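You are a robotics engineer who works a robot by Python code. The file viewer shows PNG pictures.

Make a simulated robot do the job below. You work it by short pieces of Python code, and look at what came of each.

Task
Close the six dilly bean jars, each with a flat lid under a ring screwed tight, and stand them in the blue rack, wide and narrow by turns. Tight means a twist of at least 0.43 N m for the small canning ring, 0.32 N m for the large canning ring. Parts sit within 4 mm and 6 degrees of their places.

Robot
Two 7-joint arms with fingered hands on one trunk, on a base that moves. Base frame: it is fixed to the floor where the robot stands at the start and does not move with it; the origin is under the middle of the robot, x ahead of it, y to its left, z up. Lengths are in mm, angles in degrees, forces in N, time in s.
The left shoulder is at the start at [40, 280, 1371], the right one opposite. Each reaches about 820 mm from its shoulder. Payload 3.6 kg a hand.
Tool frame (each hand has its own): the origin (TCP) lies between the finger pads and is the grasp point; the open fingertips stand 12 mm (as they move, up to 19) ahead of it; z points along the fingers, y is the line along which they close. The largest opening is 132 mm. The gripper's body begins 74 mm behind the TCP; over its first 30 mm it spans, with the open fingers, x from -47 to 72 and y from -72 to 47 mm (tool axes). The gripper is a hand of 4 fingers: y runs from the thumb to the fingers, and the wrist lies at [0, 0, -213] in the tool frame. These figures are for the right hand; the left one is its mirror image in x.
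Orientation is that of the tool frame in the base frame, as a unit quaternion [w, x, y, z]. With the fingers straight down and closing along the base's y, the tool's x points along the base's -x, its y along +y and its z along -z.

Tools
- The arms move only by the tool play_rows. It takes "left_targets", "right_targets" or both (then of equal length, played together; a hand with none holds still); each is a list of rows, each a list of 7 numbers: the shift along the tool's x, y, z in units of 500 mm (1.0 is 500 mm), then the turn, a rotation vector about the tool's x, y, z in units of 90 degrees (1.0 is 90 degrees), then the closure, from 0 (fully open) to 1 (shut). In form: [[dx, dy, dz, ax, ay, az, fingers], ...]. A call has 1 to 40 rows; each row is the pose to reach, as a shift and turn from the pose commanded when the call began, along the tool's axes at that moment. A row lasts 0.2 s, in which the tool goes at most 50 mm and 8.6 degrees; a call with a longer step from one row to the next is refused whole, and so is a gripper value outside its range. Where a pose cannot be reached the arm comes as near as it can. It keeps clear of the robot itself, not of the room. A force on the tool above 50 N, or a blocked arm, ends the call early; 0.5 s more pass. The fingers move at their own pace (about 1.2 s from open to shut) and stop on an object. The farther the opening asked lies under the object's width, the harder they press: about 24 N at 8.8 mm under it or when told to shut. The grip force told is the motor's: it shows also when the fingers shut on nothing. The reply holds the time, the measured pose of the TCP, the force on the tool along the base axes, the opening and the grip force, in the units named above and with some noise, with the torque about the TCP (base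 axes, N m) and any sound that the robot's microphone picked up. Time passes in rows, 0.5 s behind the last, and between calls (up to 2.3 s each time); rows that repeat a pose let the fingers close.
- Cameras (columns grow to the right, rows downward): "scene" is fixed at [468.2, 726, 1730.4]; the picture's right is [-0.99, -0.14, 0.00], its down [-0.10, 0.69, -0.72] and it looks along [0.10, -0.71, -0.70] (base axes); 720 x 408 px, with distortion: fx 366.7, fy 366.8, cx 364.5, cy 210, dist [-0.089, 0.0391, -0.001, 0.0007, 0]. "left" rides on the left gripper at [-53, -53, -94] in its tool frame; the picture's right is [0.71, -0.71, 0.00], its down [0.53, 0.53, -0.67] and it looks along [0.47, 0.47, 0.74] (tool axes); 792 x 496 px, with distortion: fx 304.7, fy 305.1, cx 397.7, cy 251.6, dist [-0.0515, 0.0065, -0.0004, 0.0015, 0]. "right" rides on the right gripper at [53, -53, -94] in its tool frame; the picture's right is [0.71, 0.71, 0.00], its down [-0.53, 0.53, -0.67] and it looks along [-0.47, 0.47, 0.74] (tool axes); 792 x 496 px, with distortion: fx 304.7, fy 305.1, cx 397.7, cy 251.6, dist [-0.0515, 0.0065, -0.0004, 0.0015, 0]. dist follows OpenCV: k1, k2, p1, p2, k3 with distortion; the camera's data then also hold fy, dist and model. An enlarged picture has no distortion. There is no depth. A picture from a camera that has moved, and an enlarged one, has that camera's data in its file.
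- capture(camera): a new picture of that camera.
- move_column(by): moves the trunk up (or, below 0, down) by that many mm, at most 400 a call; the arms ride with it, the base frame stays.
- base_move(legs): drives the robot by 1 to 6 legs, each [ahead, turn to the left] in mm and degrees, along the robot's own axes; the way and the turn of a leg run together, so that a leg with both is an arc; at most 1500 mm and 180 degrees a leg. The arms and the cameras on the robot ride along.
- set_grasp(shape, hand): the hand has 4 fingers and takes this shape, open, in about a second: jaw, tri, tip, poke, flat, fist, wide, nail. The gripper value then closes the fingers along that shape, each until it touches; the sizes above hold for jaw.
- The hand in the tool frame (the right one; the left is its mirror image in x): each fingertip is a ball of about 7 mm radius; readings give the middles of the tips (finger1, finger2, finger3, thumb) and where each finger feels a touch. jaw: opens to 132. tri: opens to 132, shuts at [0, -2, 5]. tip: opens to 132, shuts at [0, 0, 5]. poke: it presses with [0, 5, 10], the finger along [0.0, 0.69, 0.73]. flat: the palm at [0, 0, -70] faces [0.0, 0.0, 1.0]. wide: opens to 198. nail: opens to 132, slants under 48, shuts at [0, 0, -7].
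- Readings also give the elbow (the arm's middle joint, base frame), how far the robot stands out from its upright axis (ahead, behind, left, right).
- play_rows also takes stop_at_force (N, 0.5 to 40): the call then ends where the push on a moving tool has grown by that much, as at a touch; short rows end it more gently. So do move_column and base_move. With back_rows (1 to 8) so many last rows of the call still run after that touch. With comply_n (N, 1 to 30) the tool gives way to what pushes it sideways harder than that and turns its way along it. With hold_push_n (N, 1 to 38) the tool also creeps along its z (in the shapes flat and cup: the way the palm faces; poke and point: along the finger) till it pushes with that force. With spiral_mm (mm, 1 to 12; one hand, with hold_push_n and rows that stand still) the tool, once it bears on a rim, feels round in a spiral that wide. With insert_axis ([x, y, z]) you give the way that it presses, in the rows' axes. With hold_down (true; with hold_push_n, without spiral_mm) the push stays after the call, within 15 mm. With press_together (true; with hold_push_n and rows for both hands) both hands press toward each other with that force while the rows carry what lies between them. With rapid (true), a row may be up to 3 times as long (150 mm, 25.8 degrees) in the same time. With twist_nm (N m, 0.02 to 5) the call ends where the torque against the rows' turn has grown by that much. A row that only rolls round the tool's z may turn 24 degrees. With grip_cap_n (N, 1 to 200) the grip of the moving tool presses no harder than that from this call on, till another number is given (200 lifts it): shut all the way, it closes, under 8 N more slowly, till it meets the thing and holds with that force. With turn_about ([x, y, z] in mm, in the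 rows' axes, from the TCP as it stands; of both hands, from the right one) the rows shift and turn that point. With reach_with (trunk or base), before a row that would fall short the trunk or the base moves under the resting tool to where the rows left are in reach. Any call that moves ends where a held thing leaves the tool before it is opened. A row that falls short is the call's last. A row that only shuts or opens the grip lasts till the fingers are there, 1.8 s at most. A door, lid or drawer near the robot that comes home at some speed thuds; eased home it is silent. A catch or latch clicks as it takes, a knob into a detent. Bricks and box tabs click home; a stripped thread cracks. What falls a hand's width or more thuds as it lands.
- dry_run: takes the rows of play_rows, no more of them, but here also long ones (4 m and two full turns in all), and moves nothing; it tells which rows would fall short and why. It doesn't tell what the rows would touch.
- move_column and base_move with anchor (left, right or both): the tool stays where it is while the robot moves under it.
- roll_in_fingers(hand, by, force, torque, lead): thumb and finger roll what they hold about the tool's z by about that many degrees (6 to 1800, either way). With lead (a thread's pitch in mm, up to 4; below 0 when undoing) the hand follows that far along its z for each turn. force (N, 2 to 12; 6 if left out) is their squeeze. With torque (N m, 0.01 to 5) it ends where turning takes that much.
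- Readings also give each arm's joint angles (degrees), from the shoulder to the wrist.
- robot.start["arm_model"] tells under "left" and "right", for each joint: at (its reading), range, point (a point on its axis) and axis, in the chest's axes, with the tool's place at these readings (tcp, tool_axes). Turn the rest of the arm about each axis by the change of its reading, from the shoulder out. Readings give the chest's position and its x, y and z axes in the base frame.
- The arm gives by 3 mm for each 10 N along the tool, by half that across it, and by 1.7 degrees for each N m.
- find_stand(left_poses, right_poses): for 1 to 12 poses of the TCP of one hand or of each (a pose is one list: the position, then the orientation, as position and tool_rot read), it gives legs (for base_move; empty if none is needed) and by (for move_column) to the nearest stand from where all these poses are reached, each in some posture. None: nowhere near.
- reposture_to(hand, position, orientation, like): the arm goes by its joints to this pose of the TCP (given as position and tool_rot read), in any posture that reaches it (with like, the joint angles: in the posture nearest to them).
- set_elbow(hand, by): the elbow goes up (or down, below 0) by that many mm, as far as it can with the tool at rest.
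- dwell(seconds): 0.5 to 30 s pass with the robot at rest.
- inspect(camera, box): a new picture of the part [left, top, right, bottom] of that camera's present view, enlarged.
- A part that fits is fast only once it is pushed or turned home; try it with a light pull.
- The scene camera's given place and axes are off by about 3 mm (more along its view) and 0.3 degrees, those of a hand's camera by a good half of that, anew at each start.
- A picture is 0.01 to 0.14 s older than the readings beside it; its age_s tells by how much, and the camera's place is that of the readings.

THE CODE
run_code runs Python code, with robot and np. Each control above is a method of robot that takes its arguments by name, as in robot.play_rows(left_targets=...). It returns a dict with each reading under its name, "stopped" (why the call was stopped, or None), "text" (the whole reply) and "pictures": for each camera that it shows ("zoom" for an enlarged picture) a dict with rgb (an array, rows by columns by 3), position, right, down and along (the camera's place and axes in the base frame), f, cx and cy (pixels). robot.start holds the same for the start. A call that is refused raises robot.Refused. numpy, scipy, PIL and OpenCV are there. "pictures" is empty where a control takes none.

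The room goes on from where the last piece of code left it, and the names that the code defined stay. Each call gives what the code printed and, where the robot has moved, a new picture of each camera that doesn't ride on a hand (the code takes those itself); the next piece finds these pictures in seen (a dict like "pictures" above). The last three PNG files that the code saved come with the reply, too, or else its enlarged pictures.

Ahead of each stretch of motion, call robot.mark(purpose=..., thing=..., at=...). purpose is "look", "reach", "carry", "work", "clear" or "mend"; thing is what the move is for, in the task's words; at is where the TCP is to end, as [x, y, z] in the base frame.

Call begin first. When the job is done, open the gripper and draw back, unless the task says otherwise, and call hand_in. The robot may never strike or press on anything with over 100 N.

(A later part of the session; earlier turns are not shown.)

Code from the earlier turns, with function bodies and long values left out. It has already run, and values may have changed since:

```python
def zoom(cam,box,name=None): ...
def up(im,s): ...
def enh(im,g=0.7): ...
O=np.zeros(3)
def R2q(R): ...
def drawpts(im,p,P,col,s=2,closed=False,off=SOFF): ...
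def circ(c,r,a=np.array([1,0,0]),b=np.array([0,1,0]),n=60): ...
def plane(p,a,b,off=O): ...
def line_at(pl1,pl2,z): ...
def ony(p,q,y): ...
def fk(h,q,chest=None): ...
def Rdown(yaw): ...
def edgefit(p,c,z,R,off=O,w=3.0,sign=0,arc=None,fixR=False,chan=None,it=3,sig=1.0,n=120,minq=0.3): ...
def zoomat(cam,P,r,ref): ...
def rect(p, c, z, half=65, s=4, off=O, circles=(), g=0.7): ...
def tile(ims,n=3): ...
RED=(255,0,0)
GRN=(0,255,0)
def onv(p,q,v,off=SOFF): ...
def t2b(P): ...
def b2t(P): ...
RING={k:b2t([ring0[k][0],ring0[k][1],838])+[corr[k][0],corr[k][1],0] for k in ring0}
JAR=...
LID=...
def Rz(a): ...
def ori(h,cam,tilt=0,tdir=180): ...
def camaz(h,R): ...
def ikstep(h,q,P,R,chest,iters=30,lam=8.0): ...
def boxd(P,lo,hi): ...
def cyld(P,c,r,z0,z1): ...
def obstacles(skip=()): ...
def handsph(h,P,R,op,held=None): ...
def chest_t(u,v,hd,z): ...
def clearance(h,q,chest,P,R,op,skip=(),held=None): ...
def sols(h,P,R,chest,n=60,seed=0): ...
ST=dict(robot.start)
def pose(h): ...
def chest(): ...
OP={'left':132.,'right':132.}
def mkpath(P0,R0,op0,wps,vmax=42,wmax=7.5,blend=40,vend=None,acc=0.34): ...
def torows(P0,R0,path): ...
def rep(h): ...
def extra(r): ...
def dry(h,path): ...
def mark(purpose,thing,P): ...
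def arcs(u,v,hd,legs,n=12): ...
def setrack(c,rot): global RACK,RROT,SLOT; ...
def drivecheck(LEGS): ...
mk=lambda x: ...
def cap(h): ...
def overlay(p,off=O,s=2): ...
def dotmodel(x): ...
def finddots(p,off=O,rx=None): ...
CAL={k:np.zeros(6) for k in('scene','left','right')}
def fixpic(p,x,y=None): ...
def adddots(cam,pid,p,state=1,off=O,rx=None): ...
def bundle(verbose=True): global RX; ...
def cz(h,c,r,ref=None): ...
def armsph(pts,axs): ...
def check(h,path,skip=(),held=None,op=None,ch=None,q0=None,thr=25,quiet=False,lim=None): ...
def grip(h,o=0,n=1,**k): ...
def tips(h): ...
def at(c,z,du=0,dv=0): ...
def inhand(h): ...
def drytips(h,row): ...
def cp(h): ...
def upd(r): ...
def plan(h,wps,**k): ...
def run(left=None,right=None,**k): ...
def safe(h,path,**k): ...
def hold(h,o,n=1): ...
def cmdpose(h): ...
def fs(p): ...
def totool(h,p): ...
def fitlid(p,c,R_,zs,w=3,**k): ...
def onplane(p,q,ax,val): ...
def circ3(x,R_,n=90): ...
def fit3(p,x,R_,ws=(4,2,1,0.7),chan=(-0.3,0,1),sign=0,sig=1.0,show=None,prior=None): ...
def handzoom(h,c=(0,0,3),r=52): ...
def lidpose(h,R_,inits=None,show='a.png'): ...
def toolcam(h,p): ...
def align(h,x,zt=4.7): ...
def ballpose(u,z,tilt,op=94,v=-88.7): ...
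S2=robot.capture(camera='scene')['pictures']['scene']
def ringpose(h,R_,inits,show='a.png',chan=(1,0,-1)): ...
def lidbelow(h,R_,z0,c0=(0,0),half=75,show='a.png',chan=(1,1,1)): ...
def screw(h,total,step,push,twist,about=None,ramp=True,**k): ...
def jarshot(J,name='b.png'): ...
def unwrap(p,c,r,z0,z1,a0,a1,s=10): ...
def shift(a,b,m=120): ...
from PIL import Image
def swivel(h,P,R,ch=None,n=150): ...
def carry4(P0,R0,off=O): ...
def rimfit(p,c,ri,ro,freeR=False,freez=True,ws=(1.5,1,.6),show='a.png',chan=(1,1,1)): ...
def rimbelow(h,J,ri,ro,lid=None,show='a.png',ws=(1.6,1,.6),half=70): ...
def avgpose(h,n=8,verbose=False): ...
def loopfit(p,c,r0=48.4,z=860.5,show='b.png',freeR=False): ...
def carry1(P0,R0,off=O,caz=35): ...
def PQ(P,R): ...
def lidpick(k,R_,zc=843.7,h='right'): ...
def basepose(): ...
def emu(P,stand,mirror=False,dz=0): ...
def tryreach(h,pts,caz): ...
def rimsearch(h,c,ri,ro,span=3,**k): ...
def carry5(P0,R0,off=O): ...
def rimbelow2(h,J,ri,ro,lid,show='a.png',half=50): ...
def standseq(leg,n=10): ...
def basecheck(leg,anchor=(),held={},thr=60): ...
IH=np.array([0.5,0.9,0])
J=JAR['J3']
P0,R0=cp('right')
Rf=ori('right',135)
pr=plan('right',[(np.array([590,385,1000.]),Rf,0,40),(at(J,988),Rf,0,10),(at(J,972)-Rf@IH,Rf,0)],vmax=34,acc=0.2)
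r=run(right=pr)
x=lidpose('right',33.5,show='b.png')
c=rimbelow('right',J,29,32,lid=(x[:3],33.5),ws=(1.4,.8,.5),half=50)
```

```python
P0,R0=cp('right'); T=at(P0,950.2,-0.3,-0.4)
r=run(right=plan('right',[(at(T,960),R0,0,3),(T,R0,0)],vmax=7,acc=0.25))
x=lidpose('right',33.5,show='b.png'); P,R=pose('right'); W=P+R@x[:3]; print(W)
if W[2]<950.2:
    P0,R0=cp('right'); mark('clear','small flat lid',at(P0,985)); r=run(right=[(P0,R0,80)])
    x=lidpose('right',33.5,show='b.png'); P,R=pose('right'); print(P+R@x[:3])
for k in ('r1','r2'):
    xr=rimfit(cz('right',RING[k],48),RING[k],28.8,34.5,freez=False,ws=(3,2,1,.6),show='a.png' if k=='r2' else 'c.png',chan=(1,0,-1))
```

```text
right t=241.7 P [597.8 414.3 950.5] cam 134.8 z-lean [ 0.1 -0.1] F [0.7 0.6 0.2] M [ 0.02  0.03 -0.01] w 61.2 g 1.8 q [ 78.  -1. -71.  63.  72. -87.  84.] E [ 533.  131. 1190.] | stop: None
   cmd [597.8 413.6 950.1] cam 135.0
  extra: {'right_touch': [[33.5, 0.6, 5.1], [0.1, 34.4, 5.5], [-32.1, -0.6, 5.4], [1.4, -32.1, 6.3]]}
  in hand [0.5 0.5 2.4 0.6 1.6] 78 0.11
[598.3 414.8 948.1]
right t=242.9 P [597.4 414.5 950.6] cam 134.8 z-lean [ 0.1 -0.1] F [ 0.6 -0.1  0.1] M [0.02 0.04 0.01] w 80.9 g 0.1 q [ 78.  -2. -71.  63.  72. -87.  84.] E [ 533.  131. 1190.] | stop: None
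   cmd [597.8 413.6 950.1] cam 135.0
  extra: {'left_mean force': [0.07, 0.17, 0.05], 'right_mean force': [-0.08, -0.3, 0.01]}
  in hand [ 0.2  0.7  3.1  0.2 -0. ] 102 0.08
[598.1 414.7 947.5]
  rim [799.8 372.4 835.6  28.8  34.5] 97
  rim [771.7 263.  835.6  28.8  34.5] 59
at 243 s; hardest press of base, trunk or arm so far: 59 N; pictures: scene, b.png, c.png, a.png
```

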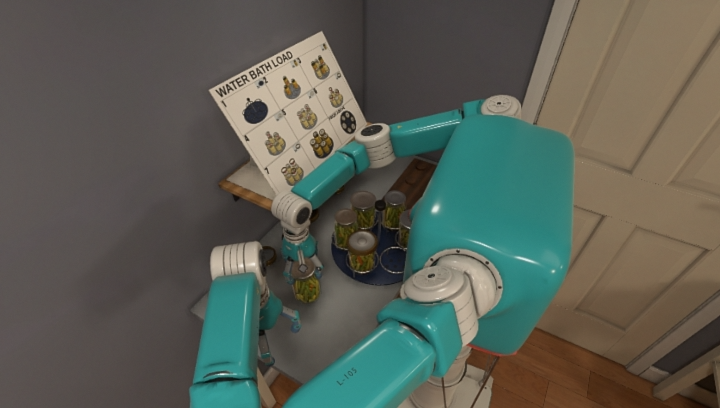

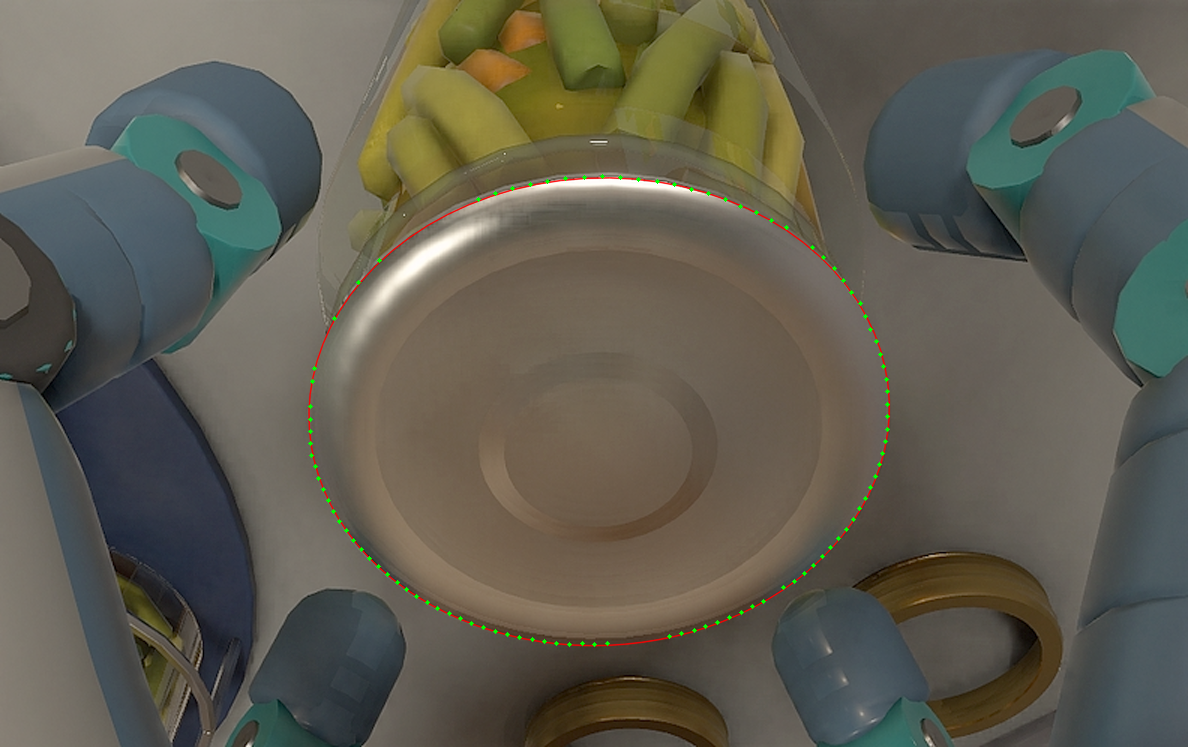

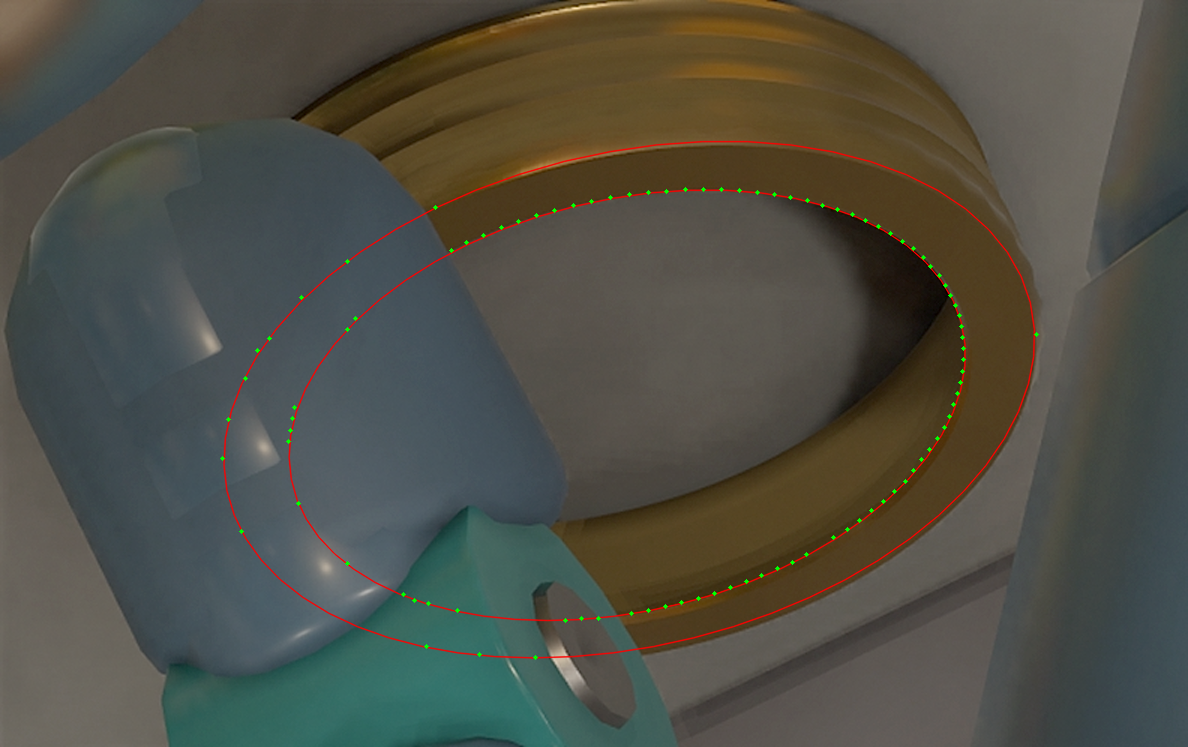

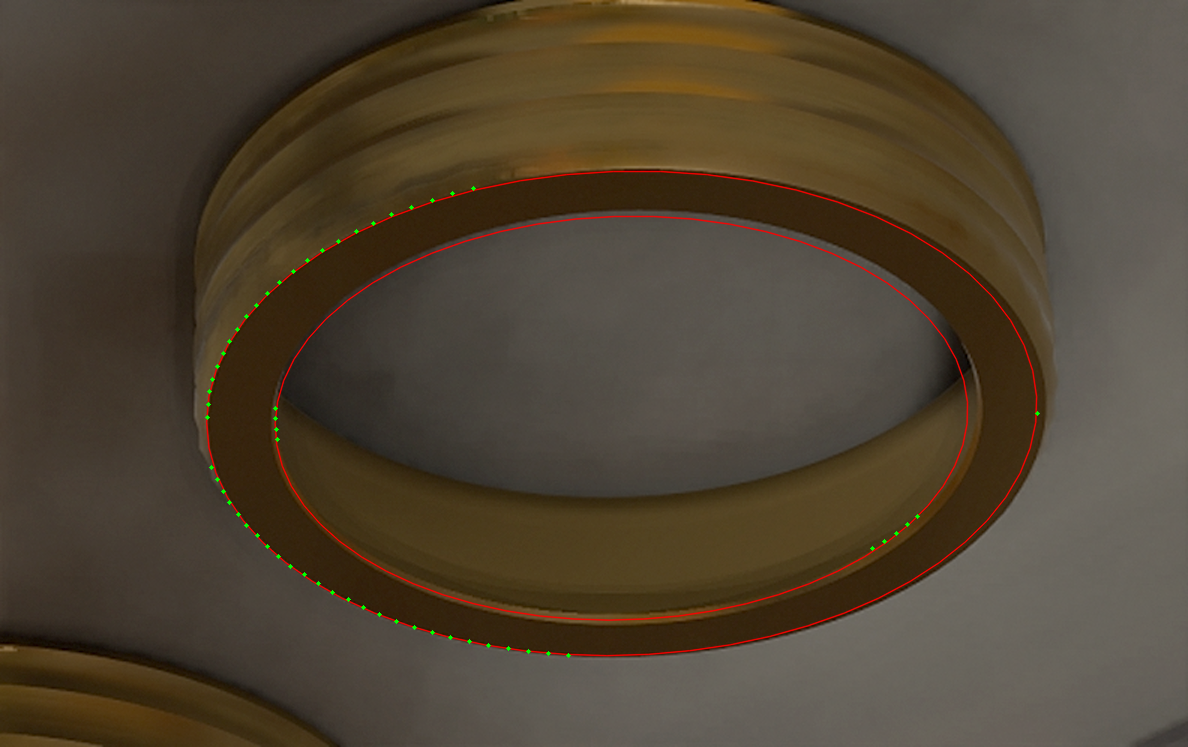

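```python
JAR['J3']=np.array([598.4,414.3,948.]); RING['r1']=np.array([797.,373.,837.5]); RING['r2']=np.array([769.5,265.,837.5]); RING['r4'][2]=837.5
pL=fixpic(cap('left'),CAL['left']); im=enh(up(pL['rgb'],2),0.6)
def dline(im,p,a,b,col,s=2):
    Pn=t2b(np.linspace(a,b,30)); drawpts(im,p,Pn,col,s,False,O)
for a,b in (((653,400,1100),(862,400,1100)),((653,400,1120),(862,400,1120)),((653,400,1100),(653,-62,1100)),((862,368,1100),(862,368,950))): dline(im,pL,a,b,RED)
Image.fromarray(im).save('a.png')
zs=zoom('scene',[205,160,305,230]); Image.fromarray(enh(up(zs['rgb'],1.6),0.55)).save('b.png')
```

```text
at 243 s; hardest press of base, trunk or arm so far: 59 N; pictures: a.png, b.png
```

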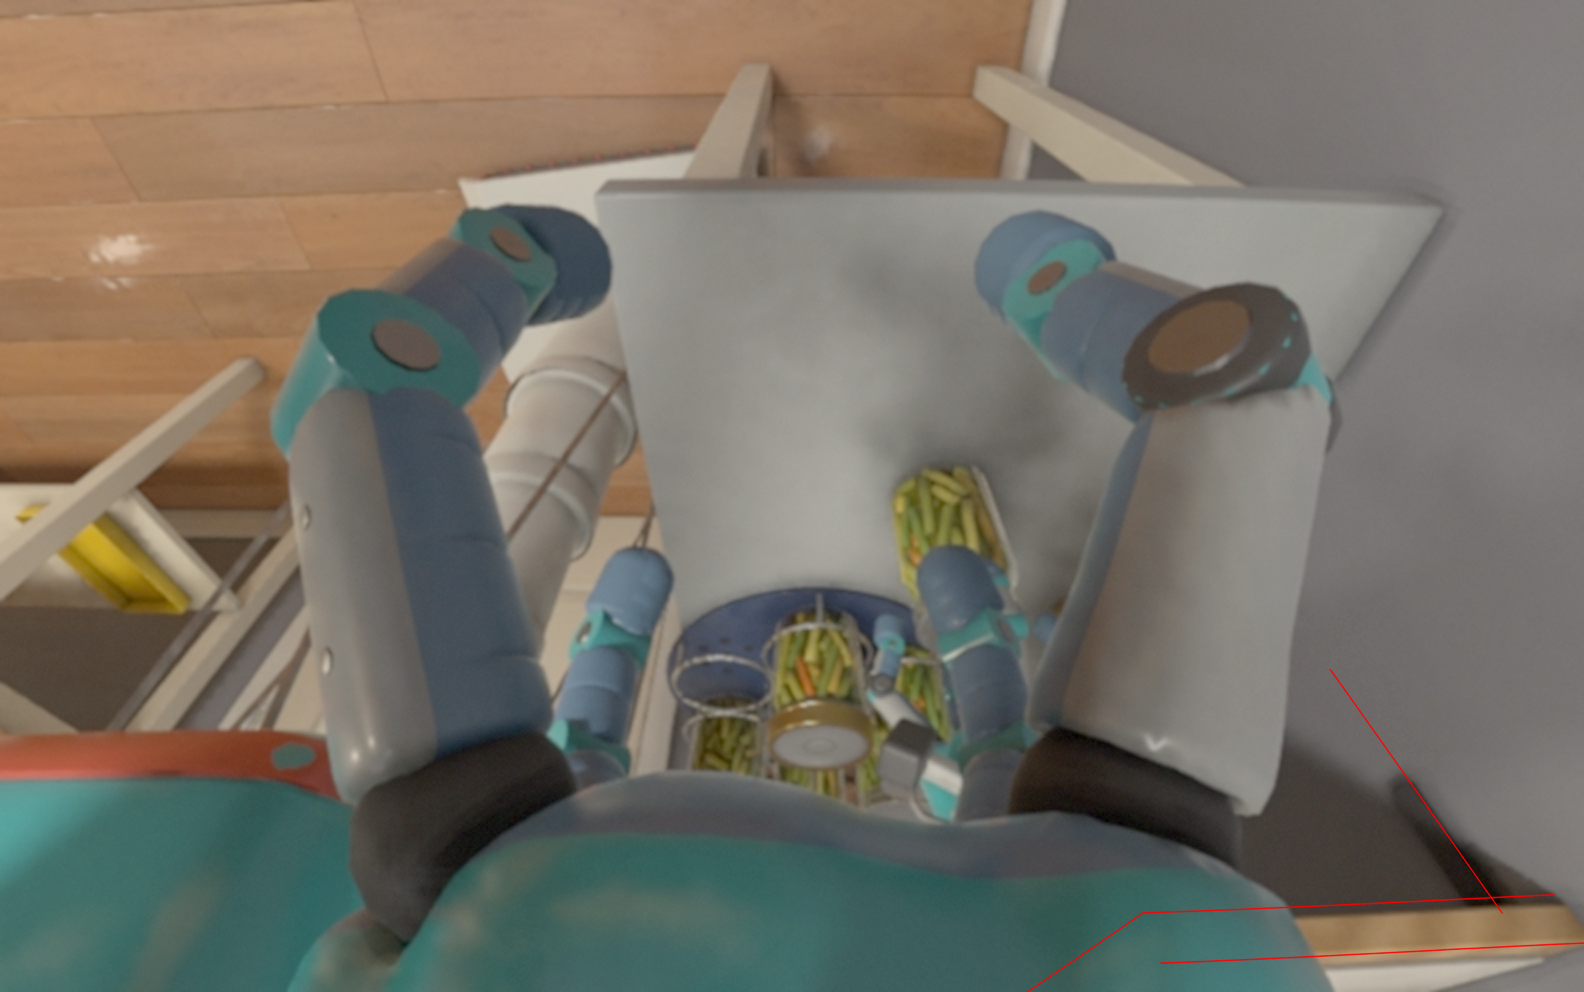

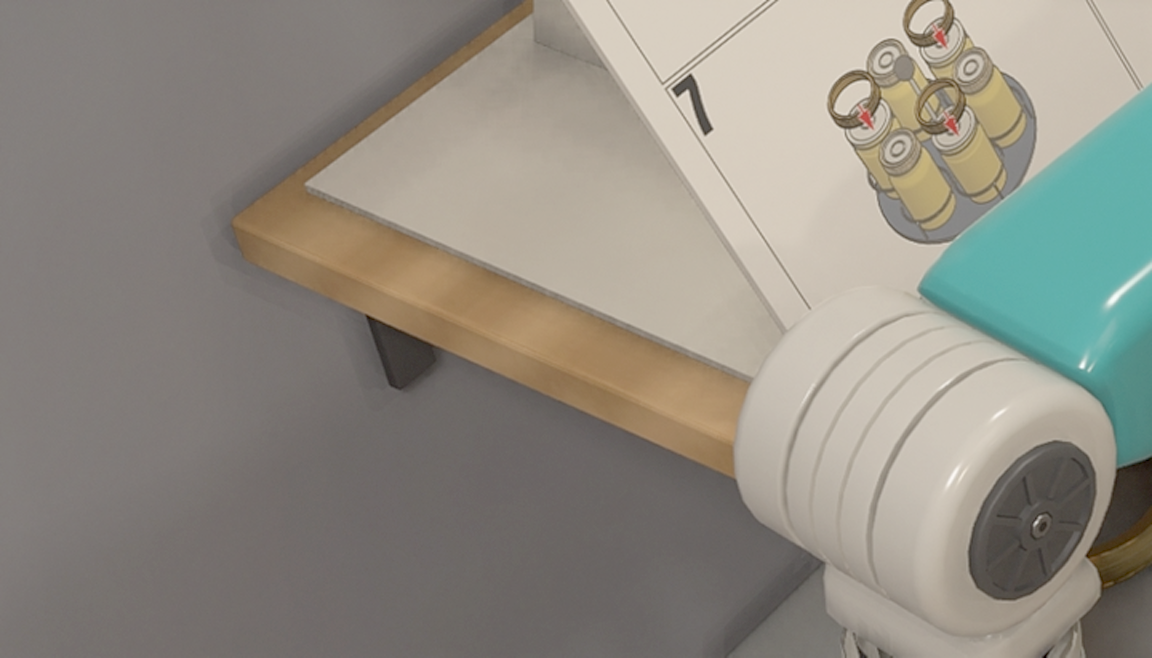

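```python
def drawmodel(p,h,s=1.6):
    im=enh(up(p['rgb'],s),0.6); P,R=pose(h); q=np.array(ST[h+'_joint angles'],float); q,_=ikstep(h,q,P,R,chest()); T,Rt,pts,axs=fk(h,q,chest())
    a=handsph(h,P,R,OP[h]); b=armsph(pts,axs)
    for C_,rad,nm in list(zip(*a))+list(zip(*b)):
        if nm in('finger','upper'): continue
        Cb=t2b(C_); d=Cb-np.array(p['position']); n=d/np.linalg.norm(d); e1=np.cross(n,[0,0,1]); e1/=np.linalg.norm(e1); e2=np.cross(n,e1); t=np.linspace(0,2*np.pi,40)[:,None]
        if n@np.array(p['along'])>0.3: drawpts(im,p,Cb+rad*(np.cos(t)*e1+np.sin(t)*e2),RED if nm in('cam','wrist') else GRN,s,True,O)
    return im
P,R=pose('right'); camc=P+R@np.array([60,-60,-108])
pz=cz('left',camc,45); Image.fromarray(drawmodel(pz,'right')).save('a.png')
pz=fs(zoomat('scene',t2b(P+[0,0,150]),110,S2)); Image.fromarray(drawmodel(pz,'right')).save('b.png')
```

```text
at 243 s; hardest press of base, trunk or arm so far: 59 N; pictures: a.png, b.png
```

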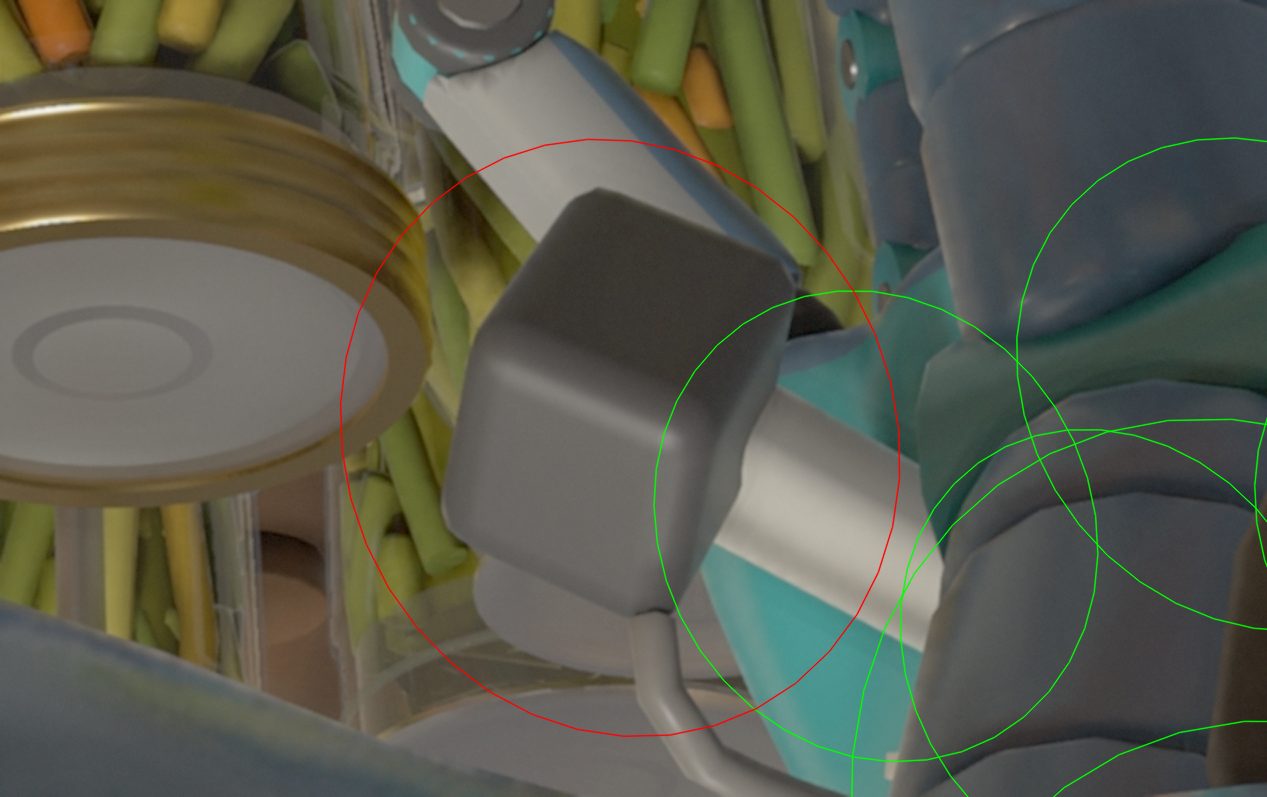

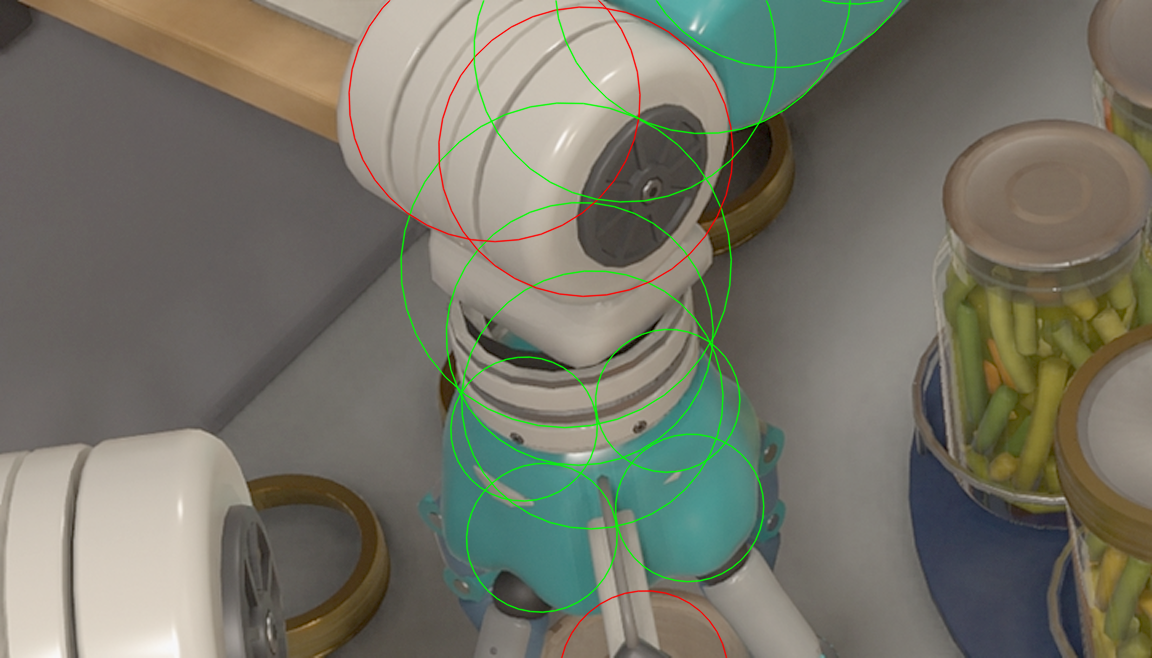

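```python
_ob0=obstacles
def obstacles(skip=()):
    ob=_ob0(skip)
    for nm,v_ in (('brR',-14),('brL',368)):
        if nm not in skip: ob[nm]=(lambda v_:lambda P:np.minimum(boxd(P,(675,v_-14,1094),(862,v_+14,1101)),boxd(P,(855,v_-14,1010),(862,v_+14,1101))))(v_)
    return ob
def colcheck(by,anchor=(),held={},thr=60,start={}):
    c0,Rc0=chest()
    for h in ('left','right'):
        q=np.array(start.get(h,ST[h+'_joint angles']),float); P,R=fk(h,q,(c0,Rc0))[:2]; worst={}
        for t in np.linspace(0,1,12):
            ch=(c0+[0,0,by*t],Rc0)
            if h in anchor: q,e=ikstep(h,q,P,R,ch); T,Rt=P,R
            else: T,Rt,_,_=fk(h,q,ch); e=0
            c,pts=clearance(h,q,ch,T,Rt,max(OP[h],70),held=held.get(h))
            for k,(d,nm) in c.items():
                if k not in worst or d<worst[k][0]: worst[k]=(round(d),nm)
        print(h,'ends',T.round(0),'elbow',pts[3].round(0),'q',q.round(0),'e %.1f'%e,{k:v for k,v in worst.items() if v[0]<thr})
P0,R0=cp('right')
pr=plan('right',[(at(P0,985),R0,80,12),(np.array([585,250,1015.]),ori('right',145),90,50),(np.array([585,-20,1045.]),ori('right',165),98,50),(np.array([615,-150,1060.]),ori('right',175),104,50),(np.array([740,-250,1065.]),ori('right',180),104)])
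q=check('right',pr,skip=('J3',),thr=45); print(robot.dry_run(right_targets=torows(P0,R0,pr))['text'].split('\n')[0])
colcheck(-195,start={'right':q})
```

```text
plan right 21 rows; q [ 59.  78. -55.  66.  91. -90. -38.] elbow [ 451. -257. 1275.] {'shelf': (4, 'finger', 13), 'card': (19, 'finger', 13), 'rightwall': (12, 'elbow', 15), 'knob': (6, 'finger', 7), 'J2': (43, 'finger', 4), 'J4': (37, 'finger', 4), 'brR': (22, 'finger', 13), 'brL': (36, 'palm', 2)} BAD [('knob', 'finger', 6, 7), ('shelf', 'finger', 4, 13), ('rightwall', 'elbow', 22, 13)]
every row is in reach
left ends [490. 650. 890.] elbow [ 283.  851. 1132.] q [ 66.  92. -62. 132. -82.  83.  95.] e 0.0 {'table': (57, 'finger')}
right ends [ 740. -250.  870.] elbow [ 451. -257. 1080.] q [ 59.  78. -55.  66.  91. -90. -38.] e 0.0 {'rightwall': (49, 'elbow'), 'table': (37, 'finger'), 'r6': (20, 'finger')}
at 243 s; hardest press of base, trunk or arm so far: 59 N; pictures: scene
```

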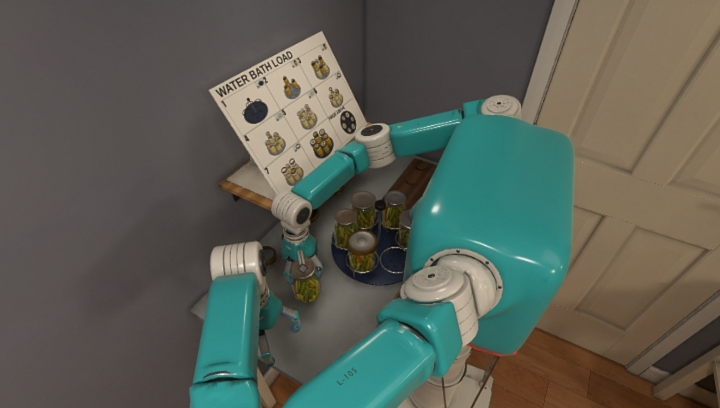

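```python
pr=plan('right',[(at(P0,986),R0,80,12),(np.array([592,250,988.]),ori('right',135),80,50),(np.array([594,-95,985.]),ori('right',140),84,35),(np.array([680,-135,1000.]),ori('right',150),96,40),(np.array([745,-245,1068.]),ori('right',180),104)])
q=check('right',pr,skip=('J3',),thr=45); print(robot.dry_run(right_targets=torows(P0,R0,pr))['text'].split('\n')[0])
colcheck(-195,start={'right':q})
```

```text
plan right 21 rows; q [ 62.  77. -58.  65.  92. -90. -38.] elbow [ 456. -253. 1279.] {'shelf': (17, 'neck', 0), 'card': (30, 'neck', 0), 'rightwall': (20, 'elbow', 13), 'knob': (9, 'finger', 7), 'J1': (17, 'finger', 10), 'J2': (23, 'finger', 4), 'J4': (16, 'finger', 8), 'J6': (23, 'finger', 10), 'brR': (39, 'palm', 11), 'brL': (36, 'palm', 2)} BAD [('rightwall', 'elbow', 20, 13), ('rightwall', 'elbow', 25, 14)]
every row is in reach
left ends [490. 650. 890.] elbow [ 283.  851. 1132.] q [ 66.  92. -62. 132. -82.  83.  95.] e 0.0 {'table': (57, 'finger')}
right ends [ 745. -245.  873.] elbow [ 456. -253. 1084.] q [ 62.  77. -58.  65.  92. -90. -38.] e 0.0 {'rightwall': (53, 'elbow'), 'table': (40, 'finger'), 'r6': (23, 'finger')}
at 243 s; hardest press of base, trunk or arm so far: 59 N; pictures: scene
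```

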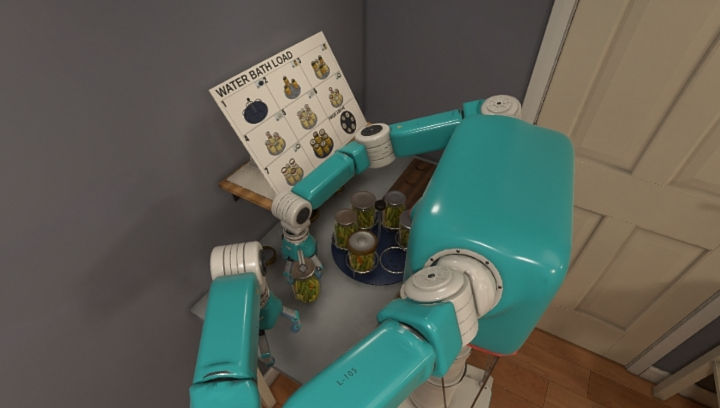

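```python
pr=plan('right',[(at(P0,986),R0,80,12),(np.array([596,250,988.]),ori('right',135),80,50),(np.array([596,-95,985.]),ori('right',140),84,35),(np.array([680,-135,1000.]),ori('right',150),96,40),(np.array([750,-252,1070.]),ori('right',180),104)],vmax=38)
safe('right',pr,skip=('J3',),thr=25,lim={'rightwall':18})
mark('reach','large canning ring',at(RING['r6'],834))
r=run(right=pr)
r=upd(robot.move_column(by=-115)); rep('left'); rep('right'); extra(r); print(chest()[0],cp('left')[0],cp('right')[0])
pL=fixpic(cap('left'),CAL['left']); Image.fromarray(enh(up(pL['rgb'],2),0.7)).save('a.png')
```

```text
plan right 23 rows; q [ 63.  76. -58.  62.  91. -91. -40.] elbow [ 461. -249. 1279.] {'shelf': (17, 'neck', 0), 'rightwall': (21, 'elbow', 15), 'knob': (13, 'finger', 8), 'J1': (17, 'finger', 11), 'J2': (23, 'finger', 5), 'J4': (16, 'finger', 9), 'J6': (23, 'finger', 11)} ok []
right t=247.9 P [ 750.8 -252.8 1070. ] cam 180.0 z-lean [-0.4  0.2] F [-0.  -0.4 -0.6] M [-0.01 -0.   -0.03] w 102.9 g 0.0 q [ 63.  76. -58.  61.  91. -91. -40.] E [ 462. -247. 1279.] | stop: None
   cmd [ 750.2 -252.1 1070. ] cam -180.0
left t=249.8 P [489.2 650.7 969.7] cam 90.1 z-lean [ 0.1 -0.1] F [ 0.1 -0.6  0.6] M [0.02 0.02 0.01] w 90.6 g 0.1 q [ 50.  88. -41. 132. -83.  91.  96.] E [ 286.  858. 1176.] | stop: None
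right t=249.8 P [ 750.5 -252.7  957.2] cam 179.7 z-lean [-0.2  0. ] F [-0.1  0.4 -0.7] M [ 0.01 -0.04 -0.03] w 102.9 g 0.1 q [  53.   71.  -32.   63.   76. -102.  -40.] E [ 462. -243. 1124.] | stop: None
[ 203.1  270.9 1143.1] [489.7 650.3 968. ] [ 750.1 -252.2  955. ]
at 250 s; hardest press of base, trunk or arm so far: 59 N; pictures: scene, a.png
```

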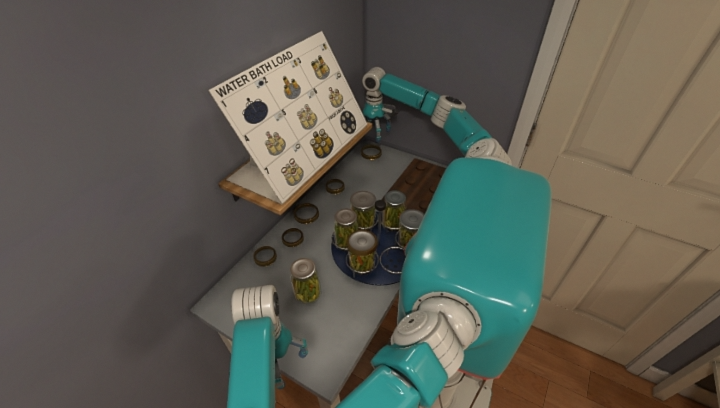

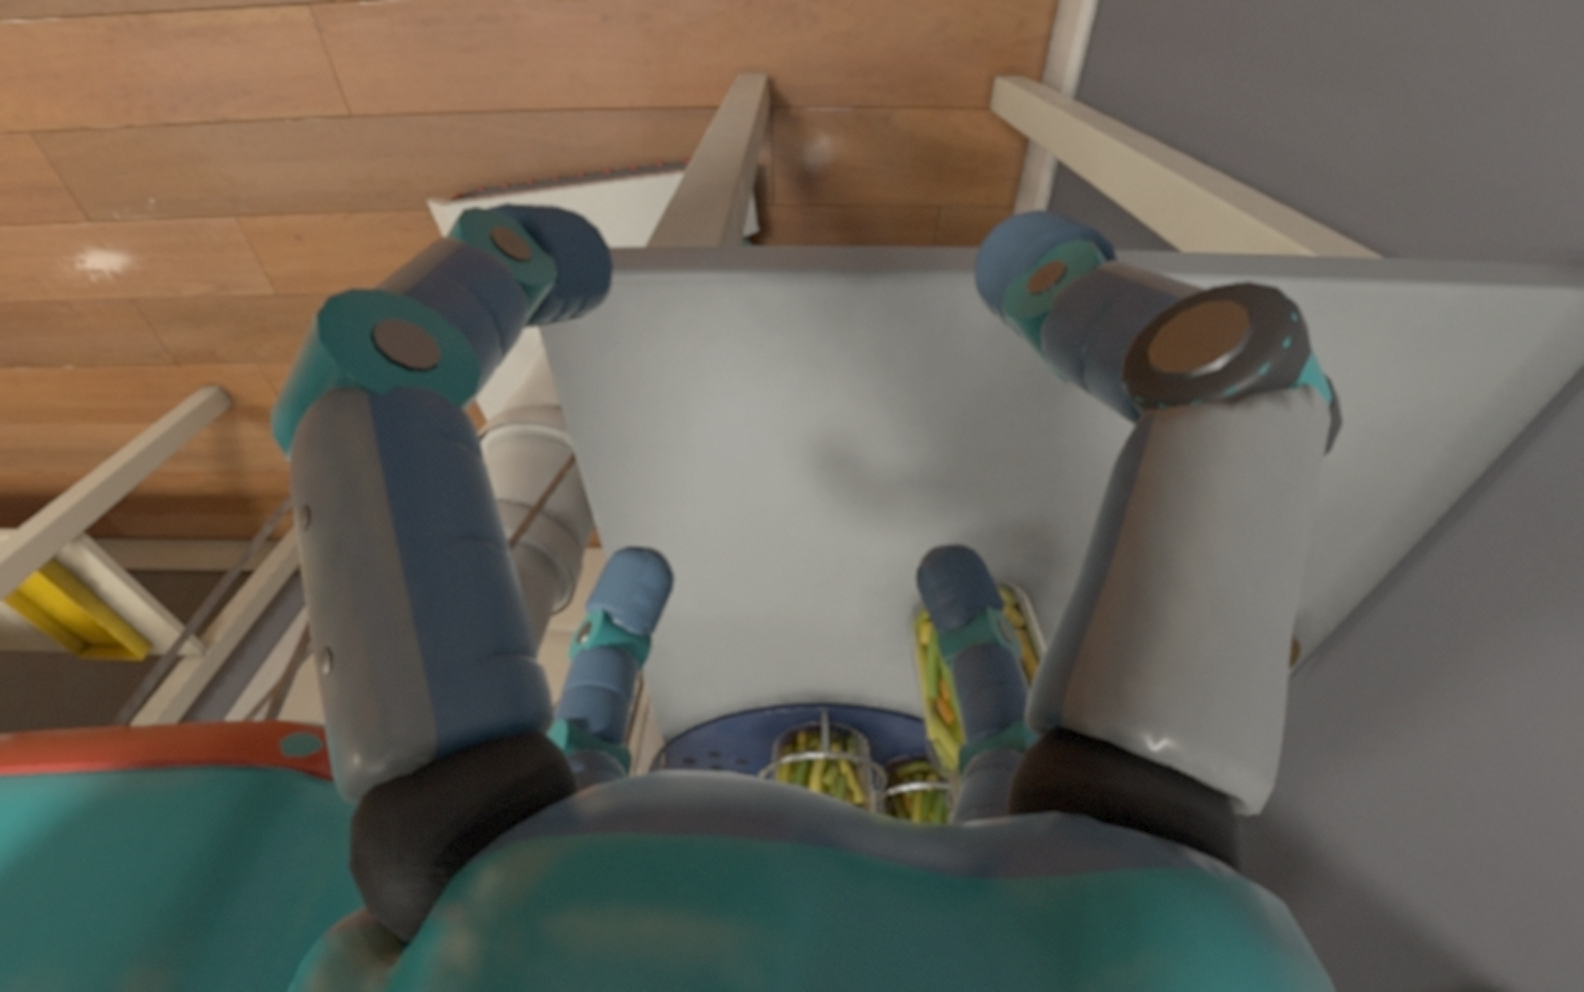

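```python
P0,R0=cp('right'); G=RING['r6']; Rf=ori('right',180)
pr=plan('right',[(at(G,885),Rf,104,20),(at(G,858),Rf,104)],vmax=30)
safe('right',list(pr)+[(at(G,834),Rf,104)],skip=('r6','table'),thr=45)
r=run(right=pr)
x=ringpose('right',37.3,([0,0,22,0,0],[1,1,23,0,0],[-1,-1,21,0,0])); P,R=pose('right'); print(P+R@x[:3])
```

```text
plan right 7 rows; q [ 53.  58. -37.  35.  70. -86. -56.] elbow [ 500. -201. 1078.] {'backwall': (35, 'finger', 6), 'rightwall': (32, 'finger', 4)} ok []
right t=251.4 P [ 775.1 -284.6  858.8] cam 179.7 z-lean [-0.2  0.2] F [ 0.2 -0.5 -0.8] M [0.07 0.01 0.04] w 102.9 g 0.0 q [ 54.  60. -36.  39.  70. -89. -55.] E [ 497. -212. 1086.] | stop: None
   cmd [ 775.3 -283.8  858. ] cam -180.0
  in hand [-1.   0.4 21.5 -0.3 -0.2] 113 0.04
[ 776.  -285.   837.3]
at 251 s; hardest press of base, trunk or arm so far: 59 N; pictures: scene, a.png
```

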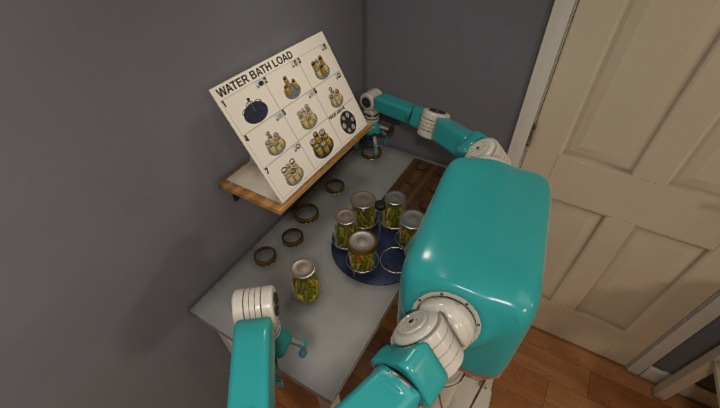

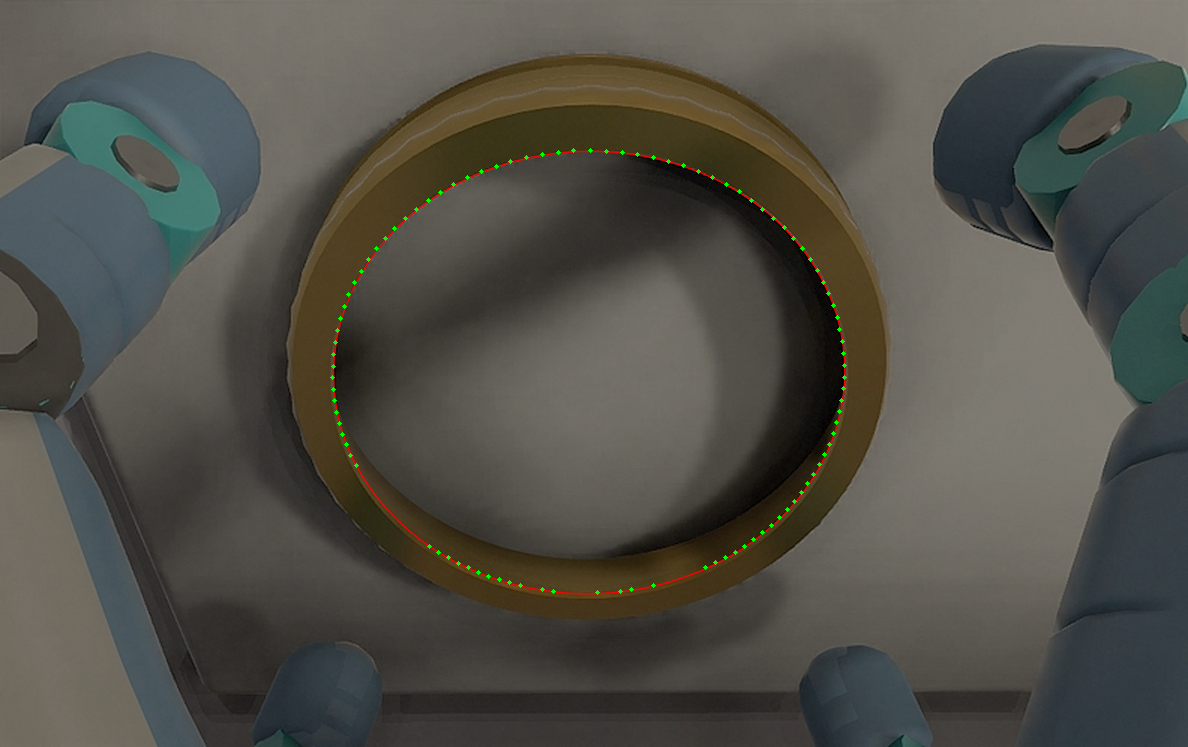

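```python
P0,R0=cp('right'); T=np.array([775.8,-284.4,834.5])
r=run(right=plan('right',[(T,R0,102)],vmax=12))
r=grip('right',grip_cap_n=200)
x=ringpose('right',37.3,([0,0,-2,0,0],[0,-2,-2,0,0],[1,1,-1,0,0]))
def rot_wps(pts,az,op=0,bl=30,h='right'): return [(np.array(p_,float),ori(h,a_),op,bl) for p_,a_ in zip(pts,az)]
J=JAR['J6']; P0,R0=cp('right')
for azf in (300,330,350):
    pr=plan('right',rot_wps([at(P0,865),(735,-235,940),(660,-170,975),(596,-100,975),(593,0,975),at(J,970)],[180,215,265,azf-15,azf,azf]),vmax=38,acc=0.25)
    print(azf,end='');check('right',pr,skip=('r6','table'),held=(44,-2,14),op=86,thr=30)
```

```text
right t=252.7 P [ 775.  -284.2  835.4] cam 179.7 z-lean [-0.3  0.1] F [ 0.3  0.6 -0.3] M [ 0.01 -0.01  0.05] w 102.1 g 0.1 q [ 54.  58. -36.  35.  69. -87. -56.] E [ 502. -202. 1080.] | stop: None
   cmd [ 775.8 -284.4  835. ] cam 180.0
right t=254.2 P [ 775.  -284.3  835.5] cam 179.7 z-lean [-0.3  0.1] F [-0.  -1.   0.1] M [-0.02 -0.01 -0.04] w 81.4 g 24.3 q [ 54.  58. -36.  35.  69. -87. -56.] E [ 502. -202. 1080.] | stop: None
  extra: {'left_mean force': [-0.25, 0.01, -0.12], 'right_mean force': [0.04, -0.11, -0.13], 'right_touch': [[42.5, -0.1, 5.7], [0.5, 42.2, 4.4], [-45.5, -0.4, 5.5], [0.0, -45.4, 5.8]]}
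  tips [[45.4, 0.2, 5.1], [0.4, 45.7, 4.9], [-47.8, -0.3, 4.5], [-0.5, -48.7, 5.6]] centre [-1.2 -1.5] R-7 39.9 world [ 774.8 -286.2  835.5]
  in hand [-1.8 -1.6 -2.1 -0.9 -1.3] 94 0.10
300 plan right 23 rows; q [  60.   52.  -42.  122.   86. -110.  -83.] elbow [ 529. -164. 1084.] {'shelf': (6, 'cam', 19), 'card': (26, 'cam', 19), 'rightwall': (13, 'elbow', 14), 'knob': (23, 'finger', 22), 'J1': (3, 'finger', 19), 'J4': (7, 'finger', 22), 'J6': (6, 'held', 22), 'brR': (22, 'cam', 20)} BAD [('rightwall', 'elbow', 23, 11), ('rightwall', 'elbow', 19, 12), ('rightwall', 'elbow', 16, 13)]
330 plan right 27 rows; q [  60.   52.  -42.  122.   86. -110. -113.] elbow [ 529. -164. 1084.] {'shelf': (-2, 'cam', 22), 'card': (9, 'cam', 22), 'rightwall': (12, 'elbow', 17), 'J1': (1, 'finger', 24), 'J4': (9, 'finger', 26), 'J6': (6, 'held', 26), 'brR': (-4, 'cam', 23)} BAD [('rightwall', 'elbow', 23, 11), ('rightwall', 'elbow', 20, 12), ('rightwall', 'elbow', 18, 13)]
350 plan right 30 rows; q [  60.   51.  -42.  122.   86. -111. -133.] elbow [ 529. -164. 1084.] {'shelf': (-3, 'cam', 24), 'card': (4, 'cam', 25), 'rightwall': (12, 'elbow', 19), 'knob': (28, 'finger', 29), 'J1': (4, 'finger', 27), 'J4': (18, 'held', 29), 'J6': (6, 'held', 29), 'brR': (-8, 'cam', 25)} BAD [('rightwall', 'elbow', 23, 11), ('rightwall', 'elbow', 21, 12), ('rightwall', 'elbow', 18, 13)]
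at 254 s; hardest press of base, trunk or arm so far: 59 N; pictures: scene, a.png
```

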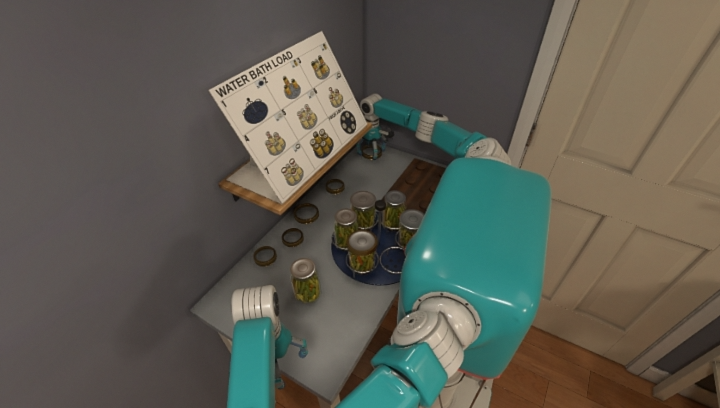

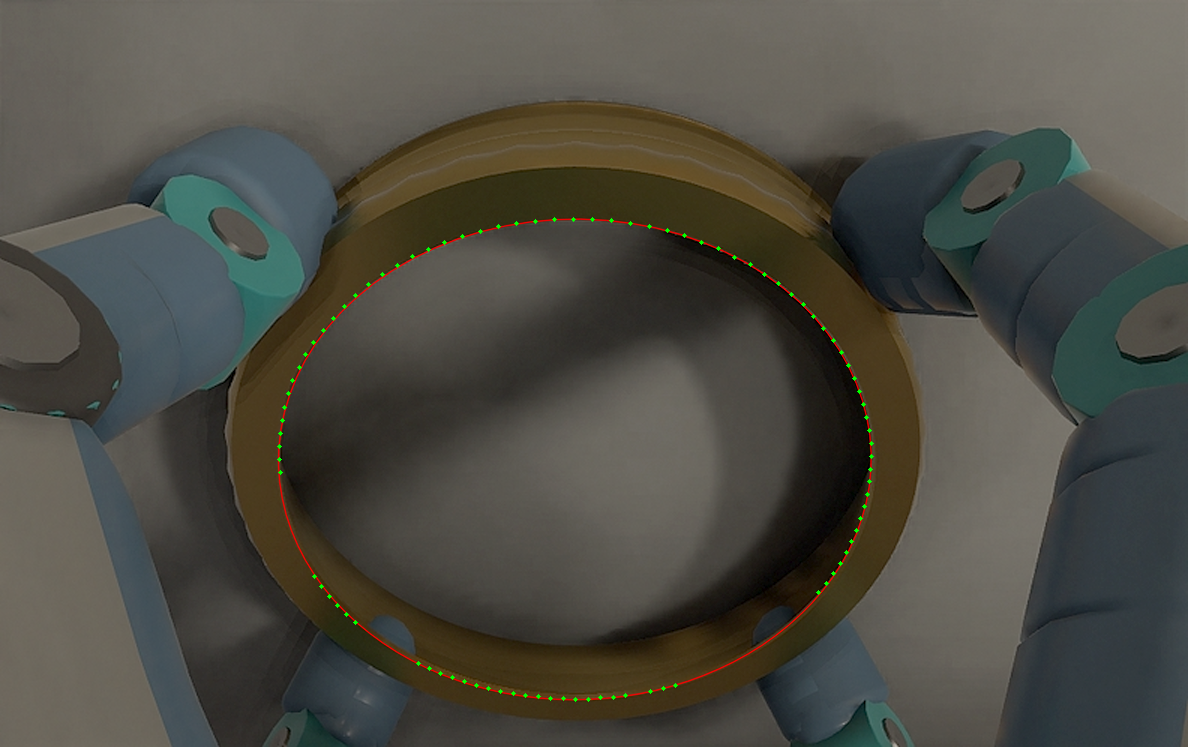

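```python
RING.pop('r6'); IH=np.array([-1.4,-1.5,0])
def over(J,z,az,IH,h='right'): R=ori(h,az); return (at(J,z)-R@IH,R,0,6)
pr=plan('right',rot_wps([at(P0,868),(745,-160,950),(665,-126,982),(597,-92,984),(593,10,984)],[180,205,235,262,278],bl=28)+[over(J,980,282,IH),over(J,968,296,IH),over(J,965,345,IH)],vmax=38,acc=0.25)
check('right',pr,skip=('table',),held=(44,-2,14),op=86,thr=30)
print(robot.dry_run(right_targets=torows(P0,R0,pr))['text'].split('\n')[0])
```

```text
plan right 29 rows; q [  60.   52.  -43.  122.   85. -109. -128.] elbow [ 527. -168. 1086.] {'shelf': (5, 'cam', 22), 'card': (13, 'cam', 27), 'rightwall': (20, 'elbow', 12), 'knob': (18, 'finger', 19), 'J1': (3, 'finger', 28), 'J4': (5, 'finger', 22), 'J6': (1, 'held', 28), 'brR': (29, 'cam', 22)} BAD [('rightwall', 'elbow', 24, 11), ('rightwall', 'elbow', 20, 12), ('rightwall', 'elbow', 20, 13)]
every row is in reach
at 254 s; hardest press of base, trunk or arm so far: 59 N; pictures: scene
```

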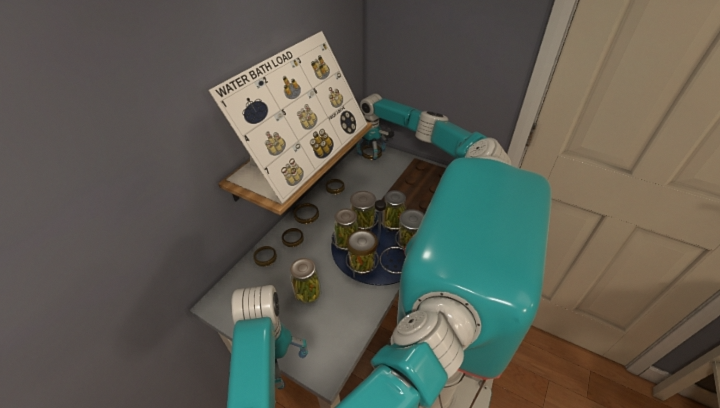

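```python
pr=plan('right',rot_wps([at(P0,868),(745,-160,950),(665,-126,982),(597,-92,985),(593,10,985)],[180,205,235,262,278],bl=28)+[(at(J,984),ori('right',283),0,8),over(J,976,285,IH)],vmax=38,acc=0.25)
safe('right',pr,skip=('table',),held=(44,-2,14),op=86,thr=30,lim={'rightwall':18})
mark('carry','large canning ring',at(J,949))
r=run(right=pr); tips('right')
x=ringpose('right',37.3,([-1.5,-1.5,-2,0,0],[0,-2,-2,0,0]),show='b.png'); P,R=pose('right'); z0=P[2]-J[2]; c0=R.T@(J-P)
c,cf=lidbelow('right',41.8,z0,c0[:2]); print(P+R@c, R@np.r_[c[:2]-x[:2],0])
```

```text
plan right 21 rows; q [  60.   51.  -40.  122.   86. -112.  -67.] elbow [ 530. -163. 1084.] {'shelf': (20, 'palm', 11), 'rightwall': (20, 'elbow', 13), 'knob': (17, 'finger', 20), 'J1': (14, 'held', 17), 'J4': (17, 'finger', 20), 'J6': (12, 'held', 20)} ok []
right t=258.9 P [593.6 101.5 977.2] cam -74.8 z-lean [-0.1 -0.1] F [-0.2  0.3  0.4] M [0.03 0.01 0.01] w 80.6 g 24.2 q [ 70.  59. -54. 122.  92. -99. -67.] E [ 528. -178. 1144.] | stop: None
   cmd [591.3 100.2 975.9] cam -75.0
  extra: {'right_touch': [[41.4, -0.6, 4.7], [0.0, 41.6, 4.6], [-44.8, 0.6, 4.4], [-0.3, -44.7, 4.9]]}
  tips [[45.4, 0.2, 5.1], [0.4, 45.7, 4.9], [-47.8, -0.3, 4.5], [0.4, -48.3, 5.1]] centre [-1.2 -1.3] R-7 39.8 world [595.3 101.8 977.2]
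  in hand [-1.6 -1.7 -3.3 -0.3 -0.4] 104 0.08
  lid in hand [-0.6 -0.2 29.9] free [-0.  -0.7 29.2] 68
[594.  101.8 947.3] [-1.8 -0.1  0. ]
at 259 s; hardest press of base, trunk or arm so far: 59 N; pictures: scene, b.png, a.png
```

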